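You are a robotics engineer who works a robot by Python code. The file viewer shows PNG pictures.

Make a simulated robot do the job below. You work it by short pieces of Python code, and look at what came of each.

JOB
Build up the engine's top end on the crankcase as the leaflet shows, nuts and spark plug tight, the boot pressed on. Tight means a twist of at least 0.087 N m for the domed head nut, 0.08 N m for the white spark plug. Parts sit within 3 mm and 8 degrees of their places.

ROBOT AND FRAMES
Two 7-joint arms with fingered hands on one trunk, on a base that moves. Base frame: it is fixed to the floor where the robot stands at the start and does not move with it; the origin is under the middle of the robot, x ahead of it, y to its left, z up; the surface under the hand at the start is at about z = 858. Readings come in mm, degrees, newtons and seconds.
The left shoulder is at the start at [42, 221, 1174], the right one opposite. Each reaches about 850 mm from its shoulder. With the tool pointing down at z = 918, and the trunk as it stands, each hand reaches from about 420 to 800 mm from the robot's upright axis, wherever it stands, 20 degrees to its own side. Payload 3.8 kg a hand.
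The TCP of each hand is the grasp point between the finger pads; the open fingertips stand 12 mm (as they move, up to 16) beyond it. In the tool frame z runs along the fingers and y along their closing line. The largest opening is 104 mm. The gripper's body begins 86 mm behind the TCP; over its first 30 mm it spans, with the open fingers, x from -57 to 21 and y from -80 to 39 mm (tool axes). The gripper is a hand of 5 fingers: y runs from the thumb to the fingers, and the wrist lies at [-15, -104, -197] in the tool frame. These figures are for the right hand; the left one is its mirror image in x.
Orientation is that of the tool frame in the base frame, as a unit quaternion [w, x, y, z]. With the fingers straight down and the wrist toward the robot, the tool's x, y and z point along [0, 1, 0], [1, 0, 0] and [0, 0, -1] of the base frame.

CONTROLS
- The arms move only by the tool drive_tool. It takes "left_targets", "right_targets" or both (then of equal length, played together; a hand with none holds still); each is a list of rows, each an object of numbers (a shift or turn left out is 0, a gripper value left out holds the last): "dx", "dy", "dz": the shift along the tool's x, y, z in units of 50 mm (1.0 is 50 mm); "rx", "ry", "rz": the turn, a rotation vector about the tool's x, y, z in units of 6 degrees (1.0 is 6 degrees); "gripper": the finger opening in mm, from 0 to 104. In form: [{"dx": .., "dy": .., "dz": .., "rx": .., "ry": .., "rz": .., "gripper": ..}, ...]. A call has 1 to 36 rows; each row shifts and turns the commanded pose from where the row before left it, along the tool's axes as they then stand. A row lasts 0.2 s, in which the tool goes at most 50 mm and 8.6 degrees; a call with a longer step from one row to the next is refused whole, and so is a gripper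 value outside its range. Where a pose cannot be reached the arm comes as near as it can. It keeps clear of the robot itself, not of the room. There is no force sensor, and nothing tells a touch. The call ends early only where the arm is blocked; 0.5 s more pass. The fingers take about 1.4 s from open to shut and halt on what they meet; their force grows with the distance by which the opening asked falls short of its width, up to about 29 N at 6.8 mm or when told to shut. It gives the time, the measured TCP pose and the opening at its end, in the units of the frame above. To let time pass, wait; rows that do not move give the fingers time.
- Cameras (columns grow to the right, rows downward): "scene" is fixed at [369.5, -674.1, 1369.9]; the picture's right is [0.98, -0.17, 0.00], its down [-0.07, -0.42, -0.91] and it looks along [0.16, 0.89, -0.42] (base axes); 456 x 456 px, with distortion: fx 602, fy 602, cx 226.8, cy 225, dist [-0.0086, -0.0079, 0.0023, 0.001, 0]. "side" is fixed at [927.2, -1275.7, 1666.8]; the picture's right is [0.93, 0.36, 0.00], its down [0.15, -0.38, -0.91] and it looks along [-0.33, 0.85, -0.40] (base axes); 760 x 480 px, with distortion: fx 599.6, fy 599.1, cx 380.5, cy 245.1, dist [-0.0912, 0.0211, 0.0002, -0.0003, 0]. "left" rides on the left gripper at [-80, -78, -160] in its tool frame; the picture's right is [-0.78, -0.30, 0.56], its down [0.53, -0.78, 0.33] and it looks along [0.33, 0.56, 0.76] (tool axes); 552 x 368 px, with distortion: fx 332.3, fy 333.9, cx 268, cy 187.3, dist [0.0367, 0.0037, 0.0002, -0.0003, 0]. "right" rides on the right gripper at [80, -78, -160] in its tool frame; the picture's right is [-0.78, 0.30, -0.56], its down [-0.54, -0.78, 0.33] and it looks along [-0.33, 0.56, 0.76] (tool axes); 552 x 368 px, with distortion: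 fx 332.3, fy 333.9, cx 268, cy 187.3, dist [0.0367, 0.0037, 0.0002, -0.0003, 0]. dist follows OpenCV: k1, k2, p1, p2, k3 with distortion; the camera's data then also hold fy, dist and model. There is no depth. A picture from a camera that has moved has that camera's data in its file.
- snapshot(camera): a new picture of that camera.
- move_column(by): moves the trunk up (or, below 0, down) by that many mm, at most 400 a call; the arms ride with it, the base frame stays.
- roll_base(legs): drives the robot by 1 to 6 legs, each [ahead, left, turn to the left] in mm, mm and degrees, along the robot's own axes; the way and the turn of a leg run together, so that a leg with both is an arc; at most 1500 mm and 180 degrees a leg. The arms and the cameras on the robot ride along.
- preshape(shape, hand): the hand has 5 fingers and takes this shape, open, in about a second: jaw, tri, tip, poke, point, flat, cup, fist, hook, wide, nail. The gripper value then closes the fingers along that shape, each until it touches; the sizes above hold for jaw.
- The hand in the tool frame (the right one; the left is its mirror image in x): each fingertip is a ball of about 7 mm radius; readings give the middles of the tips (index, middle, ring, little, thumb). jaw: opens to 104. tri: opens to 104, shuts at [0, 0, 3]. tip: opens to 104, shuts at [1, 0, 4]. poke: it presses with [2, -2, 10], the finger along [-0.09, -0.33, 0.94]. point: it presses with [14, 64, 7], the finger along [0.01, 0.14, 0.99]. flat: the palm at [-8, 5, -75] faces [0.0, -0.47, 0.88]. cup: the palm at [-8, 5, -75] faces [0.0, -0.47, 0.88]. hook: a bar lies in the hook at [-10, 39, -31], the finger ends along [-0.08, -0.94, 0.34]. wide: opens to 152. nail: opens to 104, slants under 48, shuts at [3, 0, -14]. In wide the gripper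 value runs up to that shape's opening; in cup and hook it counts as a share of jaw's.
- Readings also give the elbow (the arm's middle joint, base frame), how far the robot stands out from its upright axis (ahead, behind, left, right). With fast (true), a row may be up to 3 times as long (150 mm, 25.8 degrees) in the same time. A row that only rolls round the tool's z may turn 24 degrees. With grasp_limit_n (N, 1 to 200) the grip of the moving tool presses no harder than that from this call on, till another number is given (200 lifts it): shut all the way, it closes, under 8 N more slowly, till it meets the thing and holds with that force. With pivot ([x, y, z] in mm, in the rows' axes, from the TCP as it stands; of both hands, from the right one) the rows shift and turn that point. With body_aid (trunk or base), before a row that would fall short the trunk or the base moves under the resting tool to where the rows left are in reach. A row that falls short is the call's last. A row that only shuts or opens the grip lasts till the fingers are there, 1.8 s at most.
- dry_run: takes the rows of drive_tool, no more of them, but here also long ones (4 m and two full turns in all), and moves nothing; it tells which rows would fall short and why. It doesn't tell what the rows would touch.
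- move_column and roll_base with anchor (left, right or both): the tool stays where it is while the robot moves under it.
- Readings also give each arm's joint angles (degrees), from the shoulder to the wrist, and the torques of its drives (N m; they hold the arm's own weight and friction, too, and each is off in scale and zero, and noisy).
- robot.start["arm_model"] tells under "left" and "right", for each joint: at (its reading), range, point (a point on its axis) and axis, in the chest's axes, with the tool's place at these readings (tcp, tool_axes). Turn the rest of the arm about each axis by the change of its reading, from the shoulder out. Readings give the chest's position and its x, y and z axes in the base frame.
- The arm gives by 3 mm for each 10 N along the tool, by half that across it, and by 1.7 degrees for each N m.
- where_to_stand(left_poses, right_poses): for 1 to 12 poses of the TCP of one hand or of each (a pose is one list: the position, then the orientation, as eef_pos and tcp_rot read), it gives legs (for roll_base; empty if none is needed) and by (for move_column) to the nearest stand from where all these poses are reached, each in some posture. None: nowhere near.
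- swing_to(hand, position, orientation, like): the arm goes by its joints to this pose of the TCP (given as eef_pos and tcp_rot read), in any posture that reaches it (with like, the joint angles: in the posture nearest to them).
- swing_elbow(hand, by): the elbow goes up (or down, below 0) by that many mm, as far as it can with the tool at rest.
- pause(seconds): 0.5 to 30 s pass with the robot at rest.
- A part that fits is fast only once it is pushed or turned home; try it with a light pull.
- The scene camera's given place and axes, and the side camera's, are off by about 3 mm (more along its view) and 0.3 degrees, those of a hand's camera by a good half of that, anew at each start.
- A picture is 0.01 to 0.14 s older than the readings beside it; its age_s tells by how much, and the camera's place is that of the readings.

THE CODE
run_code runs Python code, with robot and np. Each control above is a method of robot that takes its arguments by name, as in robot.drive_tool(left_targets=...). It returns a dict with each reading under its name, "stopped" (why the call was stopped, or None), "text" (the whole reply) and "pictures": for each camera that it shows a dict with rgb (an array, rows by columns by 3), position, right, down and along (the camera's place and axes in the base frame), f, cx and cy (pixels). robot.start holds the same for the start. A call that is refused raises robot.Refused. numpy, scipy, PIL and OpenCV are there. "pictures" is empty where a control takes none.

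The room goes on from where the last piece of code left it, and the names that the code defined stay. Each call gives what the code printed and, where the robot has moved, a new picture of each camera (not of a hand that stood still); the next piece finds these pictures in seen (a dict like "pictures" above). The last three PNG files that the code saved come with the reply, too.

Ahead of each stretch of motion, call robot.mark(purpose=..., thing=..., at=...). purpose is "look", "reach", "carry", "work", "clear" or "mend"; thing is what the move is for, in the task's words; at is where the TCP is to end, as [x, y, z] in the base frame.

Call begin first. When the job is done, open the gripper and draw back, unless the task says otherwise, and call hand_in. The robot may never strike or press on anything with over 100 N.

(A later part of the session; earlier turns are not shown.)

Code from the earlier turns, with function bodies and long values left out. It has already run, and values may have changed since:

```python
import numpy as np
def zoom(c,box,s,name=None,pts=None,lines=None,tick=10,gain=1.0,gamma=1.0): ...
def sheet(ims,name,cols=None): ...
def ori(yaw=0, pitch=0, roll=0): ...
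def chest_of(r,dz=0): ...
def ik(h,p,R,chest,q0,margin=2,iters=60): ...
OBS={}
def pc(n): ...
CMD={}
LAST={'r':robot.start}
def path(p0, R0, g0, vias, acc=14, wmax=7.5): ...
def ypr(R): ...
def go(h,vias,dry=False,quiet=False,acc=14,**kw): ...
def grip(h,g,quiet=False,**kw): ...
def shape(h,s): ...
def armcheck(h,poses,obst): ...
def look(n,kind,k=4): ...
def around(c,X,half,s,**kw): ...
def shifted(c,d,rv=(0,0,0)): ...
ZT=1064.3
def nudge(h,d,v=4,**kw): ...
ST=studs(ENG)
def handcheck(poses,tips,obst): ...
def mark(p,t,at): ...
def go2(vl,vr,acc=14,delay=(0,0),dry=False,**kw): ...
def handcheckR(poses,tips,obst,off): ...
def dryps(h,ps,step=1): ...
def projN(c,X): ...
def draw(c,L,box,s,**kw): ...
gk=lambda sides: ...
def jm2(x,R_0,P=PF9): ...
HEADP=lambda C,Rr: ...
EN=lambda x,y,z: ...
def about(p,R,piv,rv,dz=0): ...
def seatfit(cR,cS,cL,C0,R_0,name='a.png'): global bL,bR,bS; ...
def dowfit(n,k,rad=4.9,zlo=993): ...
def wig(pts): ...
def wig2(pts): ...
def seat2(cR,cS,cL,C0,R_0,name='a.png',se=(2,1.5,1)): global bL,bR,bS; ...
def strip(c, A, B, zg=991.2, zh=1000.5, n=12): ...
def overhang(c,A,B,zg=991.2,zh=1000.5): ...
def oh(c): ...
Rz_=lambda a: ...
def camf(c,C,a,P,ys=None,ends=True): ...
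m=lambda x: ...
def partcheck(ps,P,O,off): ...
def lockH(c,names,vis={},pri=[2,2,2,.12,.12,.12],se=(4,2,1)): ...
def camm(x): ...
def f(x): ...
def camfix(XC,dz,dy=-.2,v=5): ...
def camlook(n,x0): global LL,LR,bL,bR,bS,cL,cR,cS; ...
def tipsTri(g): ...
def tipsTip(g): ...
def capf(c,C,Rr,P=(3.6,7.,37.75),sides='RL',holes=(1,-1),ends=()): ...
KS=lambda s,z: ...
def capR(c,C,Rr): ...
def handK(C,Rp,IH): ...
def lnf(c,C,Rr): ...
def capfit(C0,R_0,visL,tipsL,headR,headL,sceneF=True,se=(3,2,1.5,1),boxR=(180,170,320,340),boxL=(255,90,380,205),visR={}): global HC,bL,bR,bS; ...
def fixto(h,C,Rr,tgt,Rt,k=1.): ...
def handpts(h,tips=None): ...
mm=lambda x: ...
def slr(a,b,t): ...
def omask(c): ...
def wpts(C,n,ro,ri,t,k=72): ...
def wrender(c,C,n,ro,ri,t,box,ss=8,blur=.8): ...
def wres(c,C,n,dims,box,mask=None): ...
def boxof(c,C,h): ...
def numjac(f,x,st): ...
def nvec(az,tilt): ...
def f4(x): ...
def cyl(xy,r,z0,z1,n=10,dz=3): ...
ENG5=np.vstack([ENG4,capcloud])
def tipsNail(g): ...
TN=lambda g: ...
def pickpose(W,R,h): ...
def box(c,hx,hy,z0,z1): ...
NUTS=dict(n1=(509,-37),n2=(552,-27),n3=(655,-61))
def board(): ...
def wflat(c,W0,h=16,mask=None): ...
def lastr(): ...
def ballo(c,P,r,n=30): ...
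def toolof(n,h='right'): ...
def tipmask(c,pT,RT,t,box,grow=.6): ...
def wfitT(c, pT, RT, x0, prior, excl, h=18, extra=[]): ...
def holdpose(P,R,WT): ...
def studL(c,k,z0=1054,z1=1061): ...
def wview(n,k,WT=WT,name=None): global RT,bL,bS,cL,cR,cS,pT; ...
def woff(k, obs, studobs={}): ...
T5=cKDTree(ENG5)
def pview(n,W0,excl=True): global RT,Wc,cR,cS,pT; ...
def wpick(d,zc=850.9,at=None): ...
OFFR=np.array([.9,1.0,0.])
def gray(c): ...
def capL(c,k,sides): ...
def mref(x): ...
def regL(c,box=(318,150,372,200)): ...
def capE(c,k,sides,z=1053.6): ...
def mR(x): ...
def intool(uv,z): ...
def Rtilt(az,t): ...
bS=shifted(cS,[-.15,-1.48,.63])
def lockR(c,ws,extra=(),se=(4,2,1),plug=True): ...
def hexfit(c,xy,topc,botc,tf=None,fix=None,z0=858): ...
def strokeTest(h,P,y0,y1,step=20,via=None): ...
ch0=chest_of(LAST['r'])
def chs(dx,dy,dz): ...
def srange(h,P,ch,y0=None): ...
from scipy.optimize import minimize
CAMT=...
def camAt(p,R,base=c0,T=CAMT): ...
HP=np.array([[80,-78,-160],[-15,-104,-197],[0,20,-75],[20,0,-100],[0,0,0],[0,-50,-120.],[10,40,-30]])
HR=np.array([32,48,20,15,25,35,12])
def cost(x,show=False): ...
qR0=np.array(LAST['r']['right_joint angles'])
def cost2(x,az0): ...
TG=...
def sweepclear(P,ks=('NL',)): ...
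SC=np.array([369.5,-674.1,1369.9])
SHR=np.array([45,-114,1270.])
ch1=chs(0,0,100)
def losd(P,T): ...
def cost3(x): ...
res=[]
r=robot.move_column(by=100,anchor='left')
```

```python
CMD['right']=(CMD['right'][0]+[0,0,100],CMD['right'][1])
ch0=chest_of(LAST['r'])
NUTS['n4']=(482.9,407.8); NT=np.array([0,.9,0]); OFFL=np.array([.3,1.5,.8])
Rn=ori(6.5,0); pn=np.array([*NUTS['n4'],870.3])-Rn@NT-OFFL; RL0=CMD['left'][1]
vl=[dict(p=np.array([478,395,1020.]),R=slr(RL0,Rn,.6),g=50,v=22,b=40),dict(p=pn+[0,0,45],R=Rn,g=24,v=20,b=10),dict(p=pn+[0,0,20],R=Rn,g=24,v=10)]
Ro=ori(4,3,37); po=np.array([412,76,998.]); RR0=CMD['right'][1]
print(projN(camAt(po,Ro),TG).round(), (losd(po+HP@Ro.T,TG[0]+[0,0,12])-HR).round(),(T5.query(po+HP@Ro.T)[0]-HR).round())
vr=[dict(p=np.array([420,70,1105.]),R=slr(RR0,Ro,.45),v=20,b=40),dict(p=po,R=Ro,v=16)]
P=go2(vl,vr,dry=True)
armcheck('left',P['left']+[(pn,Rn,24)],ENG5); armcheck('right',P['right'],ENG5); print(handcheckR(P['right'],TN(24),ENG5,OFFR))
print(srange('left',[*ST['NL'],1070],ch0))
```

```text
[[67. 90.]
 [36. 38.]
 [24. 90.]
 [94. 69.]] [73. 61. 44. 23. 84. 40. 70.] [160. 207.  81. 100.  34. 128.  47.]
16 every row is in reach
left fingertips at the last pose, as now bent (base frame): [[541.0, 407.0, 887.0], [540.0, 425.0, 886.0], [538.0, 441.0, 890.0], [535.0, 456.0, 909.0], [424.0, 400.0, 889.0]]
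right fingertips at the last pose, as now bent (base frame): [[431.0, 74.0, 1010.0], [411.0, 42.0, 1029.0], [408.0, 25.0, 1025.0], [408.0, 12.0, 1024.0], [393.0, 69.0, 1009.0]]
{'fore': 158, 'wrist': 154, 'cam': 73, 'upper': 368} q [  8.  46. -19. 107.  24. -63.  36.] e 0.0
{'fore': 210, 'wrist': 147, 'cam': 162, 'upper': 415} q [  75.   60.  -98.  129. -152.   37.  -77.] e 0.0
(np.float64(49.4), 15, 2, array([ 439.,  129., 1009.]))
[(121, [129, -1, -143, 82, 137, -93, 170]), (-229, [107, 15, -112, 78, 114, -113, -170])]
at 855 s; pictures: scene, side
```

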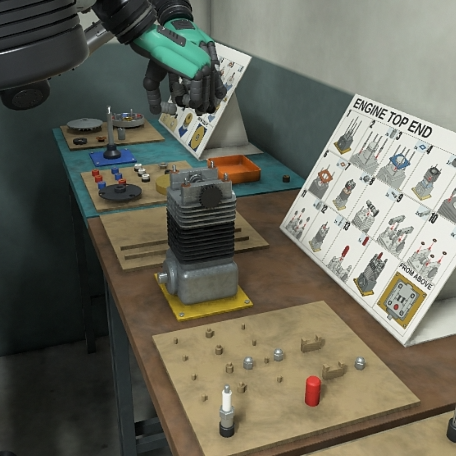

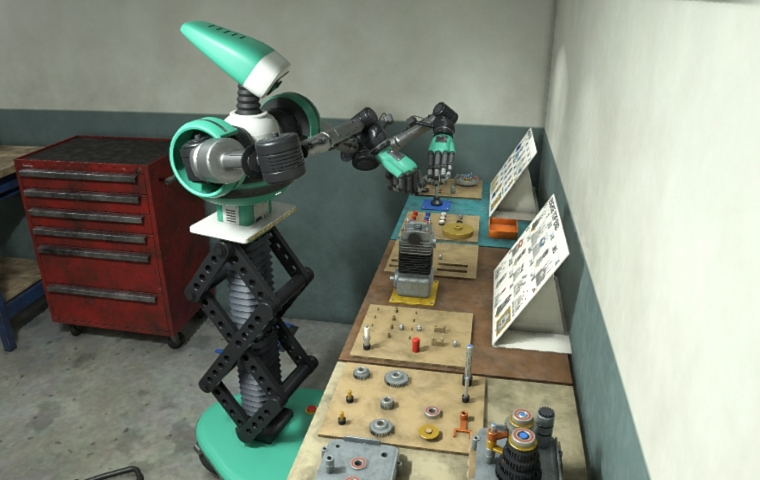

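```python
Ro=ori(9,6,38); po=np.array([417,72,998.]); print(projN(camAt(po,Ro),TG).round(), (losd(po+HP@Ro.T,TG[0]+[0,0,12])-HR).round(),(T5.query(po+HP@Ro.T)[0]-HR).round())
vr=[dict(p=np.array([420,70,1105.]),R=slr(RR0,Ro,.45),v=20,b=40),dict(p=po,R=Ro,v=16)]
mark('reach','domed head nut',pn)
shape('left','tri')
r=go2(vl,vr)
cL=look('L197','left',5); cS=look('S197','scene',4); cR=look('R197','right',4); pT,RT=toolof('L197','left'); print(pT,pT-CMD['left'][0])
sheet([around(cL,np.array([*NUTS['n4'],865.]),55,8,gamma=.7),zoom(cR,(0,20,220,200),4.8,gamma=.8)],'n197.png')
```

```text
[[ 78.  87.]
 [ 52.  35.]
 [ 38.  84.]
 [105.  68.]] [68. 53. 46. 24. 84. 39. 70.] [165. 211.  82. 105.  36. 132.  48.]
left t 856.1 cmd [ 470.  345. 1135.] read-cmd [ 0.9  1.7 -0.5] rot [0.03 0.09 0.09] ypr [-78.89 -13.96  -0.09] w 94.6 stop None
   q [42.9, 48.3, -13.5, 93.6, 101.0, -93.4, -50.0] tq [12.34, 5.19, 4.9, 2.55, 0.73, 0.55, -0.01] chest [-19.5, 106.2, 1272.9]
   tips [[-8.9, 57.5, 2.7], [8.8, 58.9, 3.5], [25.0, -7.8, -53.0], [36.2, -9.7, -54.9], [0.6, -59.1, 1.3]]
left t 860.0 cmd [481.71 406.2  889.5 ] read-cmd [0.79 0.6  0.4 ] rot [ 0.01 -0.16  0.23] ypr [ 6.73 -0.16 -0.01] w 22.8 stop None
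   q [7.4, 45.8, -16.6, 108.7, 25.2, -65.3, 35.1] tq [8.55, 6.09, 5.1, 3.84, -0.36, 0.61, 0.0] chest [-20.0, 106.7, 1277.2]
   tips [[-9.4, 19.6, 4.3], [9.2, 18.1, 3.8], [25.2, -7.6, -55.1], [36.2, -8.2, -61.7], [0.0, -19.5, 3.4]]
right t 860.0 cmd [417.  72. 998.] read-cmd [ 0.9  2.8 -1.7] rot [0.07 0.21 0.09] ypr [ 9.08 -5.81 38.11] w 22.8 stop None
   q [72.5, 61.3, -96.7, 125.6, -150.9, 28.5, -83.9] tq [9.15, -0.46, 5.72, 1.69, -0.31, -0.65, -0.13] chest [-20.0, 106.7, 1277.2]
   tips [[3.9, 19.2, -13.0], [-9.4, -2.1, -47.5], [-24.9, -7.3, -54.7], [-37.0, -8.6, -61.3], [1.8, -19.8, -15.2]]
[481.68 407.56 890.74] [-0.03  1.37  1.24]
at 860 s; pictures: scene, right, left, side
```

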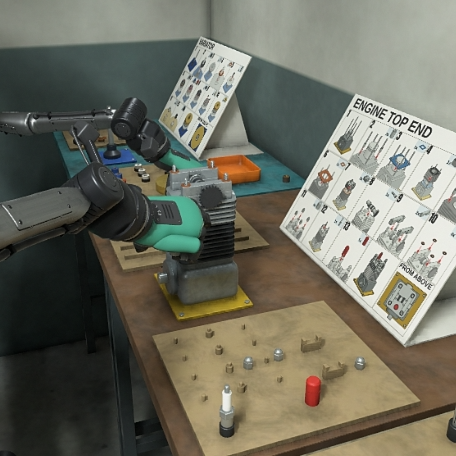

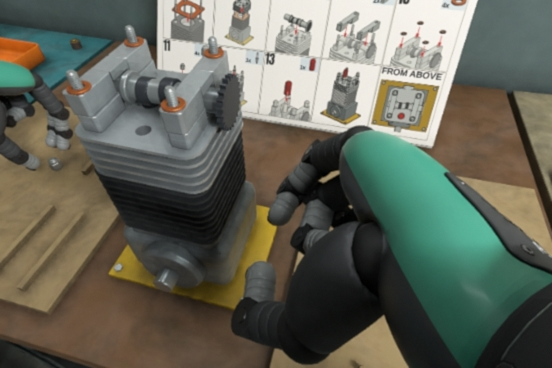

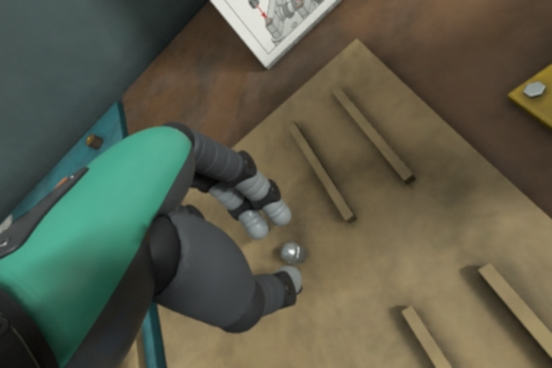

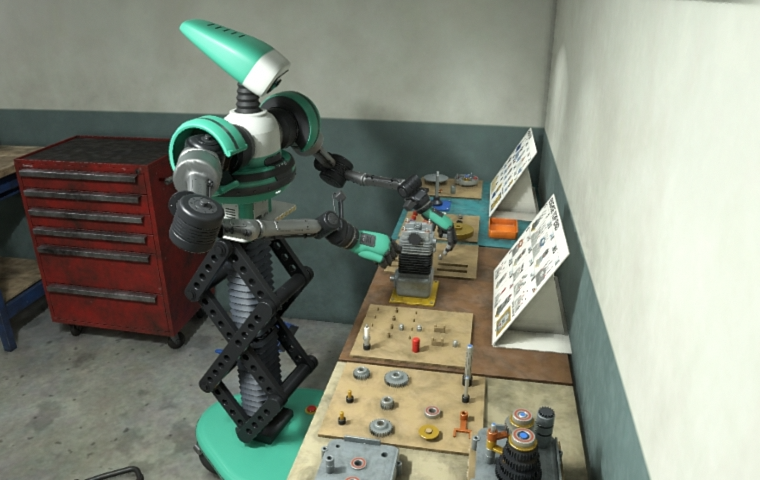

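```python
def nutL(c,B,az,Rn=np.eye(3),dome=True):
    a=np.radians(az+60*np.arange(7)); H=np.c_[6.8*np.cos(a),6.8*np.sin(a),0*a]; L=[(c,B+H@Rn.T),(c,B+(H+[0,0,9.8])@Rn.T)]
    L+=[(c,B+np.array([h,h+[0,0,9.8]])@Rn.T) for h in H[:6]]
    t=np.linspace(0,2*np.pi,20); L.append((c,B+np.c_[2.9*np.cos(t),2.9*np.sin(t),14.7+0*t]@Rn.T))
    return L
L=nutL(cL,np.array([*NUTS['n4'],858.]),36.5)+nutL(cR,np.array([*NUTS['n4'],858.]),36.5)
sheet([draw(cL,[],(265,225,320,280),14,gamma=.7),draw(cL,L,(265,225,320,280),14,gamma=.7)],'n197.png')
```

```text
at 860 s; pictures: n197.png
```

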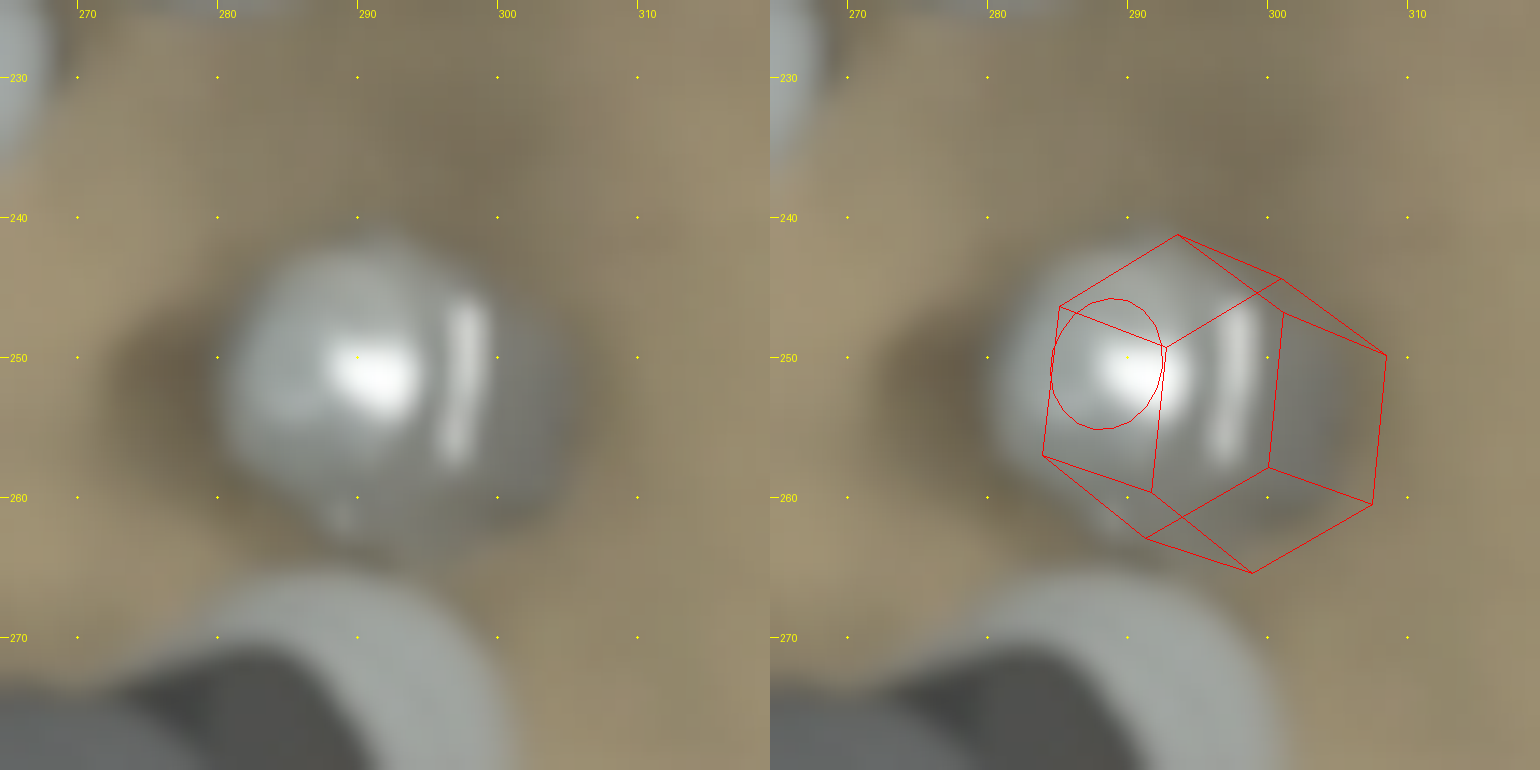

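```python
x=hexfit(cL,NUTS['n4'],[(298.6,246.3),(297.5,257.6),(288.7,262.6),(291.5,240.8),(281,257)],[],None,fix=(6.8,9.8))
B=np.array([x[0],x[1],858.]); print((B-pT)@RT)
tgt=np.array([x[0],x[1],870.2])-RT@NT; d=tgt-pT; print(d)
r=nudge('left',d,v=6)
cL=look('L198','left',5); cR=look('R198','right',4); pT,RT=toolof('L198','left'); print(pT,pT-CMD['left'][0],(B-pT)@RT)
t=np.array(lastr()['left_fingertips']); L=nutL(cL,B,x[2])+[ballo(cL,pT+RT@t[i],7) for i in(0,1,4)]
sheet([draw(cL,L,(240,195,320,290),9,gamma=.7),around(cR,B+[0,0,10],30,14,gamma=.7)],'n198.png')
```

```text
[483.79 409.49  36.35   7.     9.    14.  ] rms 0.21
[ 1.62  2.23 32.75]
[  1.22   1.82 -20.55]
left t 861.2 cmd [482.93 408.02 868.95] read-cmd [1.57 1.18 0.75] rot [ 0.02 -0.32  0.15] ypr [ 6.65 -0.32 -0.02] w 22.9 stop None
   q [7.3, 44.4, -17.8, 105.5, 23.9, -62.4, 34.5] tq [8.88, 5.26, 4.54, 3.75, -0.37, 0.42, 0.0] chest [-20.1, 106.7, 1277.2]
   tips [[-9.4, 19.6, 4.3], [9.2, 18.1, 3.8], [25.2, -7.6, -55.1], [36.2, -8.2, -61.7], [0.0, -19.5, 3.4]]
[485.06 408.54 870.67] [2.13 0.52 1.71] [ 1.08 -1.18 12.66]
at 861 s; pictures: scene, left, side, n198.png
```

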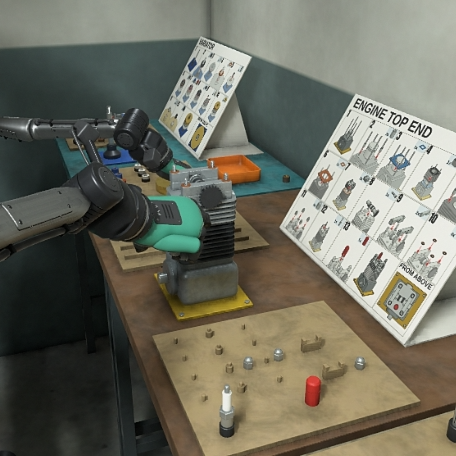

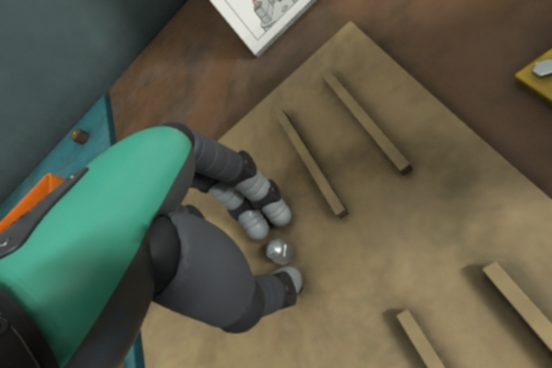

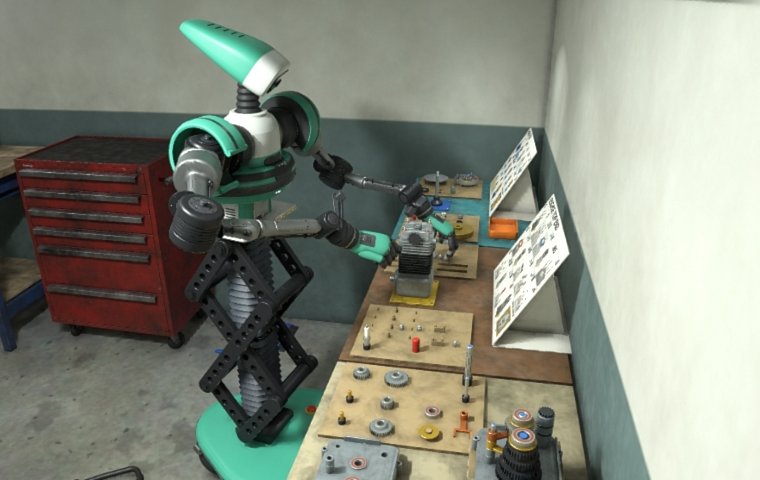

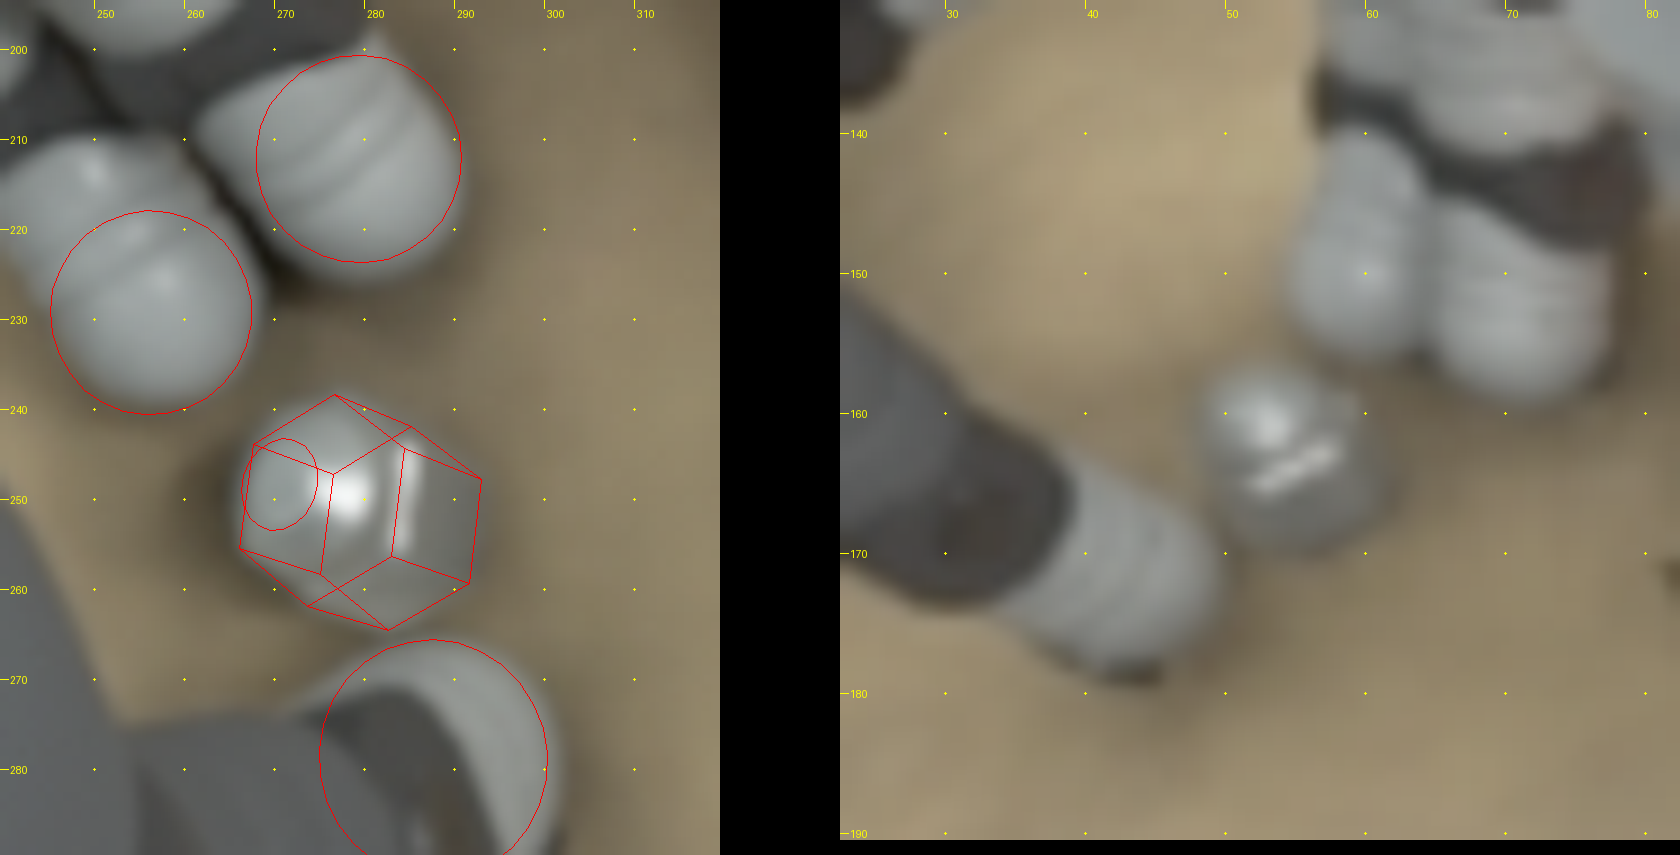

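```python
r=nudge('left',RT@np.array([.4,-2.0,0]),v=2)
r=grip('left',0,grasp_limit_n=6)
cL=look('L199','left',5); cR=look('R199','right',4); pT,RT=toolof('L199','left'); print(pT,pT-CMD['left'][0],(B-pT)@RT)
t=np.array(lastr()['left_fingertips']); L=nutL(cL,B,x[2])+[ballo(cL,pT+RT@t[i],7) for i in(0,1,4)]
sheet([draw(cL,[],(240,195,320,290),9,gamma=.7),around(cR,B+[0,0,10],30,14,gamma=.7)],'n199.png')
```

```text
left t 861.8 cmd [480.9  408.19 868.95] read-cmd [1.1  0.41 1.05] rot [ 0.02 -0.32  0.15] ypr [ 6.65 -0.32 -0.02] w 23.5 stop None
   q [6.9, 44.6, -17.7, 106.0, 23.7, -62.4, 34.8] tq [7.53, 5.85, 4.44, 3.09, -0.16, 0.47, -0.07] chest [-20.1, 106.7, 1277.2]
   tips [[-9.4, 19.6, 4.3], [9.2, 18.1, 3.8], [25.2, -7.6, -55.1], [36.2, -8.2, -61.7], [-0.2, -18.7, 3.1]]
left t 862.6 cmd [480.9  408.19 868.95] read-cmd [1.4  0.81 1.35] rot [ 0.02 -0.32 -0.01] ypr [ 6.49 -0.32 -0.02] w 8.3 stop None
   q [6.9, 44.6, -17.6, 106.0, 23.8, -62.4, 34.7] tq [7.29, 5.24, 3.9, 3.06, -0.11, 0.15, -0.02] chest [-20.1, 106.6, 1277.2]
   tips [[-9.6, 9.5, 5.0], [9.1, 10.0, 4.3], [25.2, -7.6, -55.1], [36.2, -8.2, -61.7], [-0.4, -14.3, 3.1]]
[483.48 408.31 871.41] [2.59 0.12 2.46] [ 1.14  0.36 13.41]
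at 863 s; pictures: scene, left, side, n199.png
```

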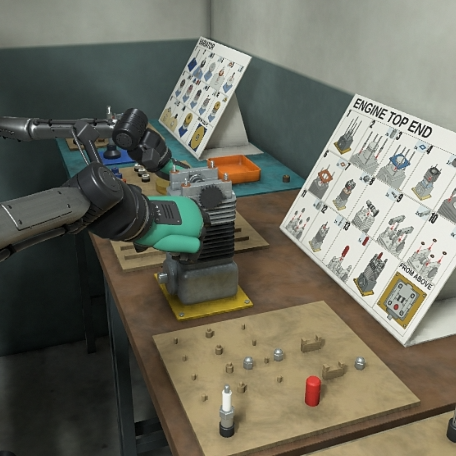

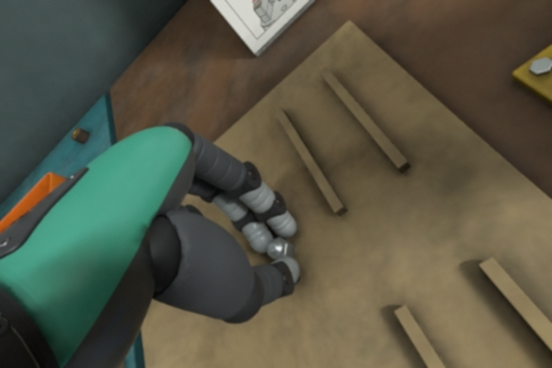

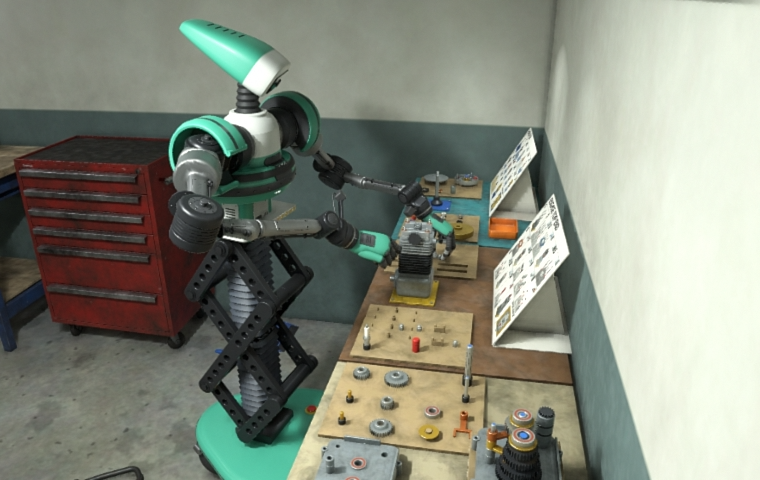

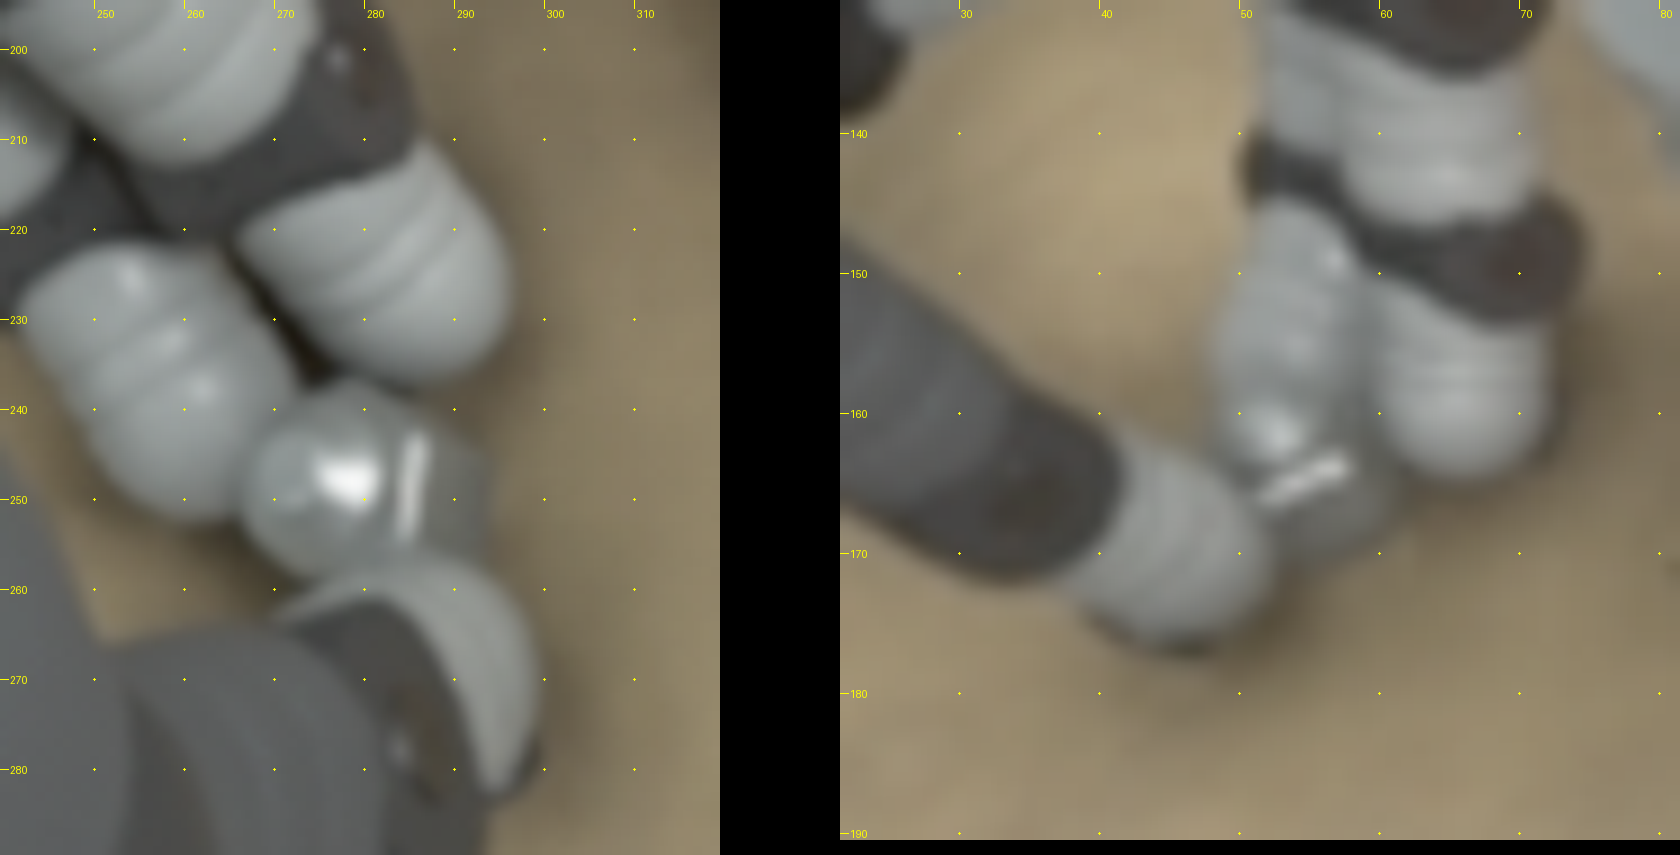

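```python
mark('carry','domed head nut',[*ST['NL'],1073])
p=CMD['left'][0]; r=go('left',[dict(p=p+[0,0,2.4],v=1,b=0),dict(p=p+[0,0,25],v=8)])
cL=look('L200','left',5); cR=look('R200','right',5); pT,RT=toolof('L200','left'); print(pT,pT-CMD['left'][0])
Bh=pT+RT@np.array([0,.3,12.3]); L=nutL(cL,Bh,x[2])+nutL(cR,Bh,x[2])
sheet([draw(cL,[],(250,215,310,285),9,gamma=.7),draw(cL,L,(250,215,310,285),9,gamma=.7),draw(cR,L,tuple(boxof(cR,Bh+[0,0,8],22)),14,gamma=.7)],'n200.png',3)
```

```text
left t 864.3 cmd [480.9  408.19 893.95] read-cmd [ 2.3  -0.49  0.15] rot [ 0.01 -0.16  0.15] ypr [ 6.65 -0.16 -0.01] w 1.4 stop None
   q [7.7, 45.8, -16.4, 108.9, 25.5, -65.8, 34.9] tq [9.21, 5.94, 4.97, 3.57, -0.25, 0.57, -0.03] chest [-19.9, 106.7, 1277.2]
   tips [[-8.1, 5.8, 4.4], [7.9, 6.4, 4.0], [25.0, -5.8, -63.9], [37.3, -7.4, -71.1], [0.0, -12.1, 2.9]]
[483.02 408.82 894.8 ] [2.12 0.63 0.85]
at 864 s; pictures: scene, left, side, n200.png
```

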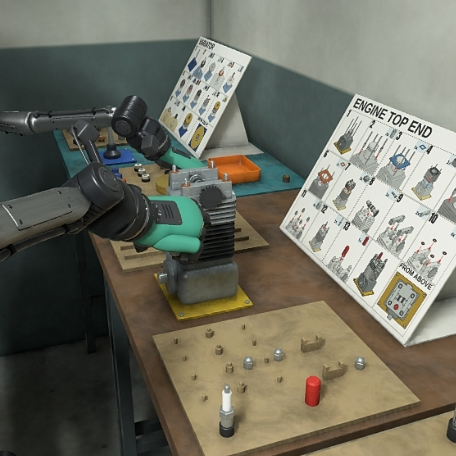

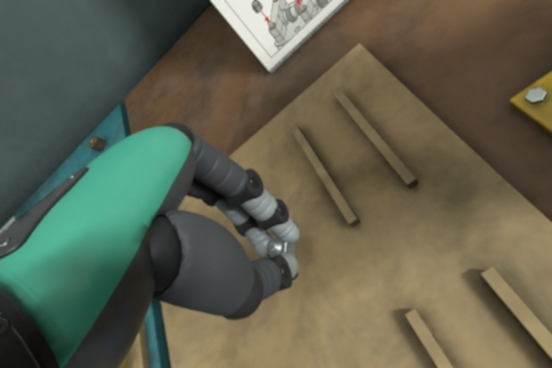

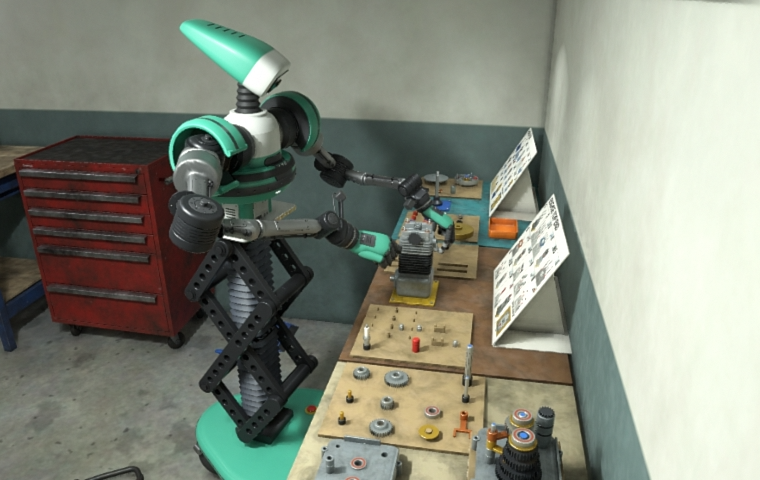

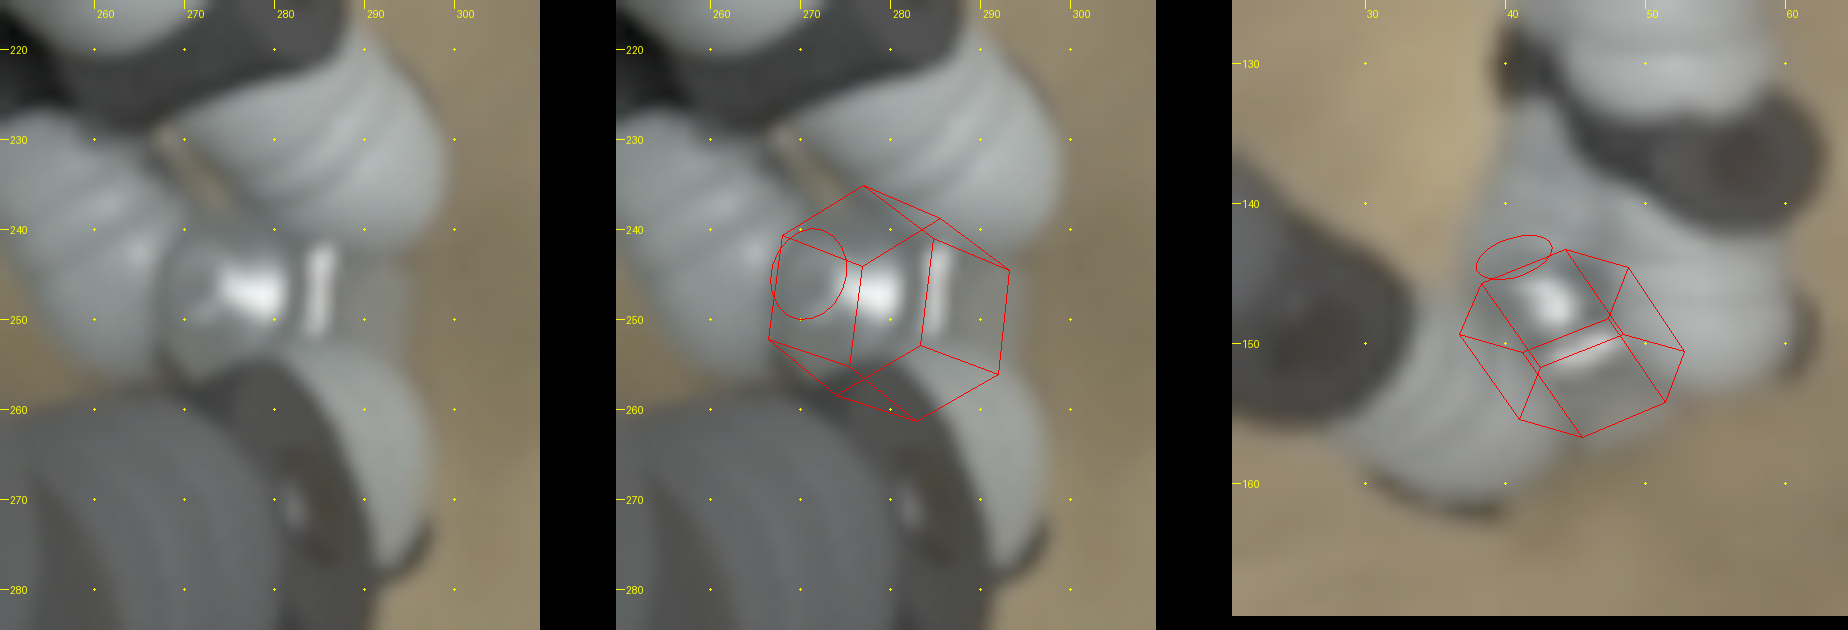

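```python
NB=np.array([-.3,-.3,12.8])
def nutpose(k,zb,yaw,NB=NB,off=OFFL): R=ori(yaw,0); return np.array([*ST[k],zb])-R@NB-off,R
p=CMD['left'][0]; R0_=CMD['left'][1]
for y1 in (70,90,110):
    ph,Rp=nutpose('NL',ZT+6,y1)
    vi=[dict(p=p+[0,-3,70],R=ori(6.5+(y1-6.5)*.15,0),v=20,b=30),dict(p=np.array([462,345,1090.]),R=ori(6.5+(y1-6.5)*.55,0),v=28,b=45),dict(p=ph+[0,6,24],R=ori(y1-4,0),v=22,b=12),dict(p=ph,R=Rp,v=7)]
    ps=path(*CMD['left'],0,vi); print(y1,len(ps))
    ys=np.arange(y1-30,-231,-30); pe=[(ph-[0,0,8],Rp,0)]+[(ph-[0,0,10],ori(y,0),0) for y in ys]
    tx=dryps('left',ps+pe).split('\n')[0]; print(tx[:330],list(zip(range(len(ps)+2,99),ys)))
    armcheck('left',ps,ENG5)
```

```text
70 20
every row is in reach [(22, np.int64(40)), (23, np.int64(10)), (24, np.int64(-20)), (25, np.int64(-50)), (26, np.int64(-80)), (27, np.int64(-110)), (28, np.int64(-140)), (29, np.int64(-170)), (30, np.int64(-200)), (31, np.int64(-230))]
{'fore': 166, 'wrist': 124, 'cam': 78, 'upper': 305} q [ 102.   25. -100.  105.   77. -114.  146.] e 0.1
90 20
every row is in reach [(22, np.int64(60)), (23, np.int64(30)), (24, np.int64(0)), (25, np.int64(-30)), (26, np.int64(-60)), (27, np.int64(-90)), (28, np.int64(-120)), (29, np.int64(-150)), (30, np.int64(-180)), (31, np.int64(-210))]
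{'fore': 162, 'wrist': 120, 'cam': 76, 'upper': 305} q [ 107.   20. -106.   95.   92. -113.  161.] e 0.1
110 20
every row is in reach [(22, np.int64(80)), (23, np.int64(50)), (24, np.int64(20)), (25, np.int64(-10)), (26, np.int64(-40)), (27, np.int64(-70)), (28, np.int64(-100)), (29, np.int64(-130)), (30, np.int64(-160)), (31, np.int64(-190)), (32, np.int64(-220))]
{'fore': 154, 'wrist': 118, 'cam': 75, 'upper': 317} q [ 120.   10. -125.   86.  117. -103.  171.] e 0.0
at 864 s; pictures: scene, side
```

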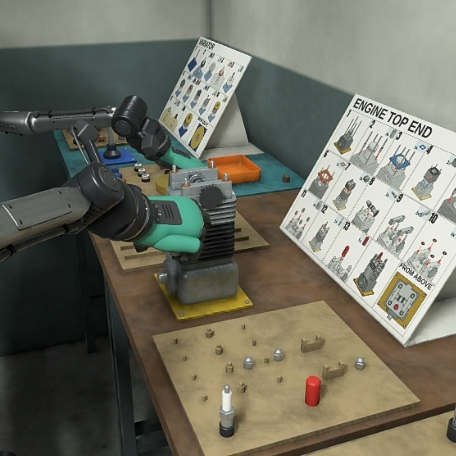

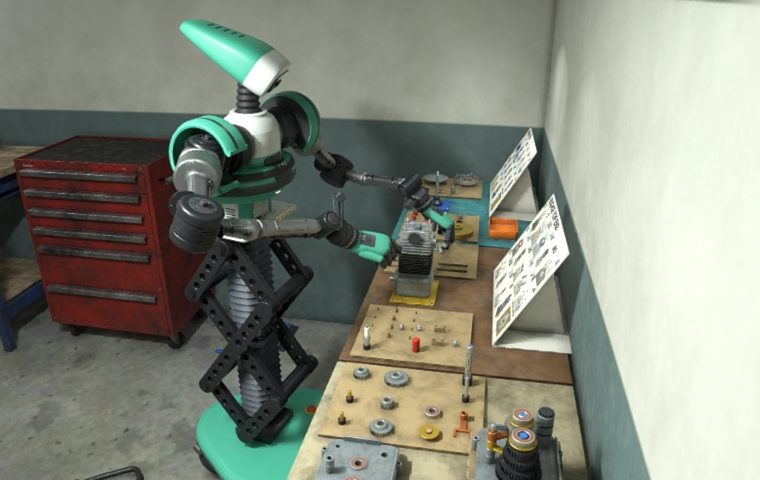

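```python
y1=95; ph,Rp=nutpose('NL',ZT+6,y1)
vi=[dict(p=p+[0,-3,70],R=ori(6.5+(y1-6.5)*.15,0),v=20,b=30),dict(p=np.array([462,345,1090.]),R=ori(6.5+(y1-6.5)*.55,0),v=28,b=45),dict(p=ph+[0,6,24],R=ori(y1-4,0),v=22,b=12),dict(p=ph,R=Rp,v=7)]
ps=path(*CMD['left'],0,vi); hc=handcheck(ps[:-3],tipsTri(4)*np.array([-1,1,1]),ENG5); print(hc)
if hc[0]>10:
    r=go('left',vi)
def nview(n,k,h='left',NB=NB,az0=30):
    global cR,cS,cL,pT,RT,bS,bO,cH,Bh
    cR=look('R%d'%n,'right',5); cS=look('S%d'%n,'scene',5); cL=look('L%d'%n,'left',5); cH,cO=(cL,cR) if h=='left' else (cR,cL)
    pT,RT=toolof('%s%d'%(h[0].upper(),n),h); print('tool',pT,pT-CMD[h][0]); bS=shifted(cS,[-.15,-1.48,.63]); bO=shifted(cO,*OBS[h])
    Bh=pT+RT@NB; az=ypr(RT)[0]+az0; print('pred',Bh-[*ST[k],ZT])
    L=[l for c in(cH,bO,bS) for l in nutL(c,Bh,az)+studL(c,k,1055,1060)]
    M=np.array([*ST[k],1068.]); B_=[(cH,tuple(boxof(cH,M,33)),9),(bO,tuple(boxof(bO,M,27)),11),(bS,tuple(boxof(bS,M,17)),17.5)]
    sheet([draw(c,LL,b,s,gamma=.65) for LL in([],L) for c,b,s in B_],'n%d.png'%n,3)
OBS=dict(left=([0,0,0],[0,0,0]),right=([0,0,0],[0,0,0]))
c=pc('R197'); bO,L=lockR(c,['NL','FL','FR','NR'],se=(4,2,1,1)); OBS['left']=(bO['position']-c['position'],[0,0,0])
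draw(bO,L+[l for k in ST for l in studL(bO,k,1055,1060)],(50,15,250,150),7,gamma=.8).save('a.png')
nview(201,'NL')
```

```text
(np.float64(29.7), 16, 14, array([ 438.,  202., 1062.]))
left t 868.9 cmd [ 437.33  203.82 1082.3 ] read-cmd [ 3.07  2.08 -0.2 ] rot [-0.23  0.1   0.16] ypr [95.16  0.22  0.12] w 1.3 stop None
   q [114.1, 17.0, -114.0, 93.1, 101.0, -108.2, 163.7] tq [14.58, 1.7, 5.14, -1.12, -0.13, -0.77, -0.05] chest [-18.4, 105.8, 1272.3]
   tips [[-8.7, 4.8, 3.8], [8.1, 6.0, 4.4], [25.0, -4.5, -65.3], [36.8, -4.8, -71.0], [-1.3, -12.1, 3.5]]
fit [-0.39 -1.07  1.67 -0.05 -0.04  0.05] sd [0.62 0.65 0.66 0.12 0.12 0.12]
 line res [-0.39, -0.36, -0.38, -0.29, 0.01]
tool [ 438.94  204.98 1082.81] [1.61 1.16 0.51]
pred [ 1.33 -0.39  5.71]
at 869 s; pictures: scene, left, side, a.png, n201.png
```

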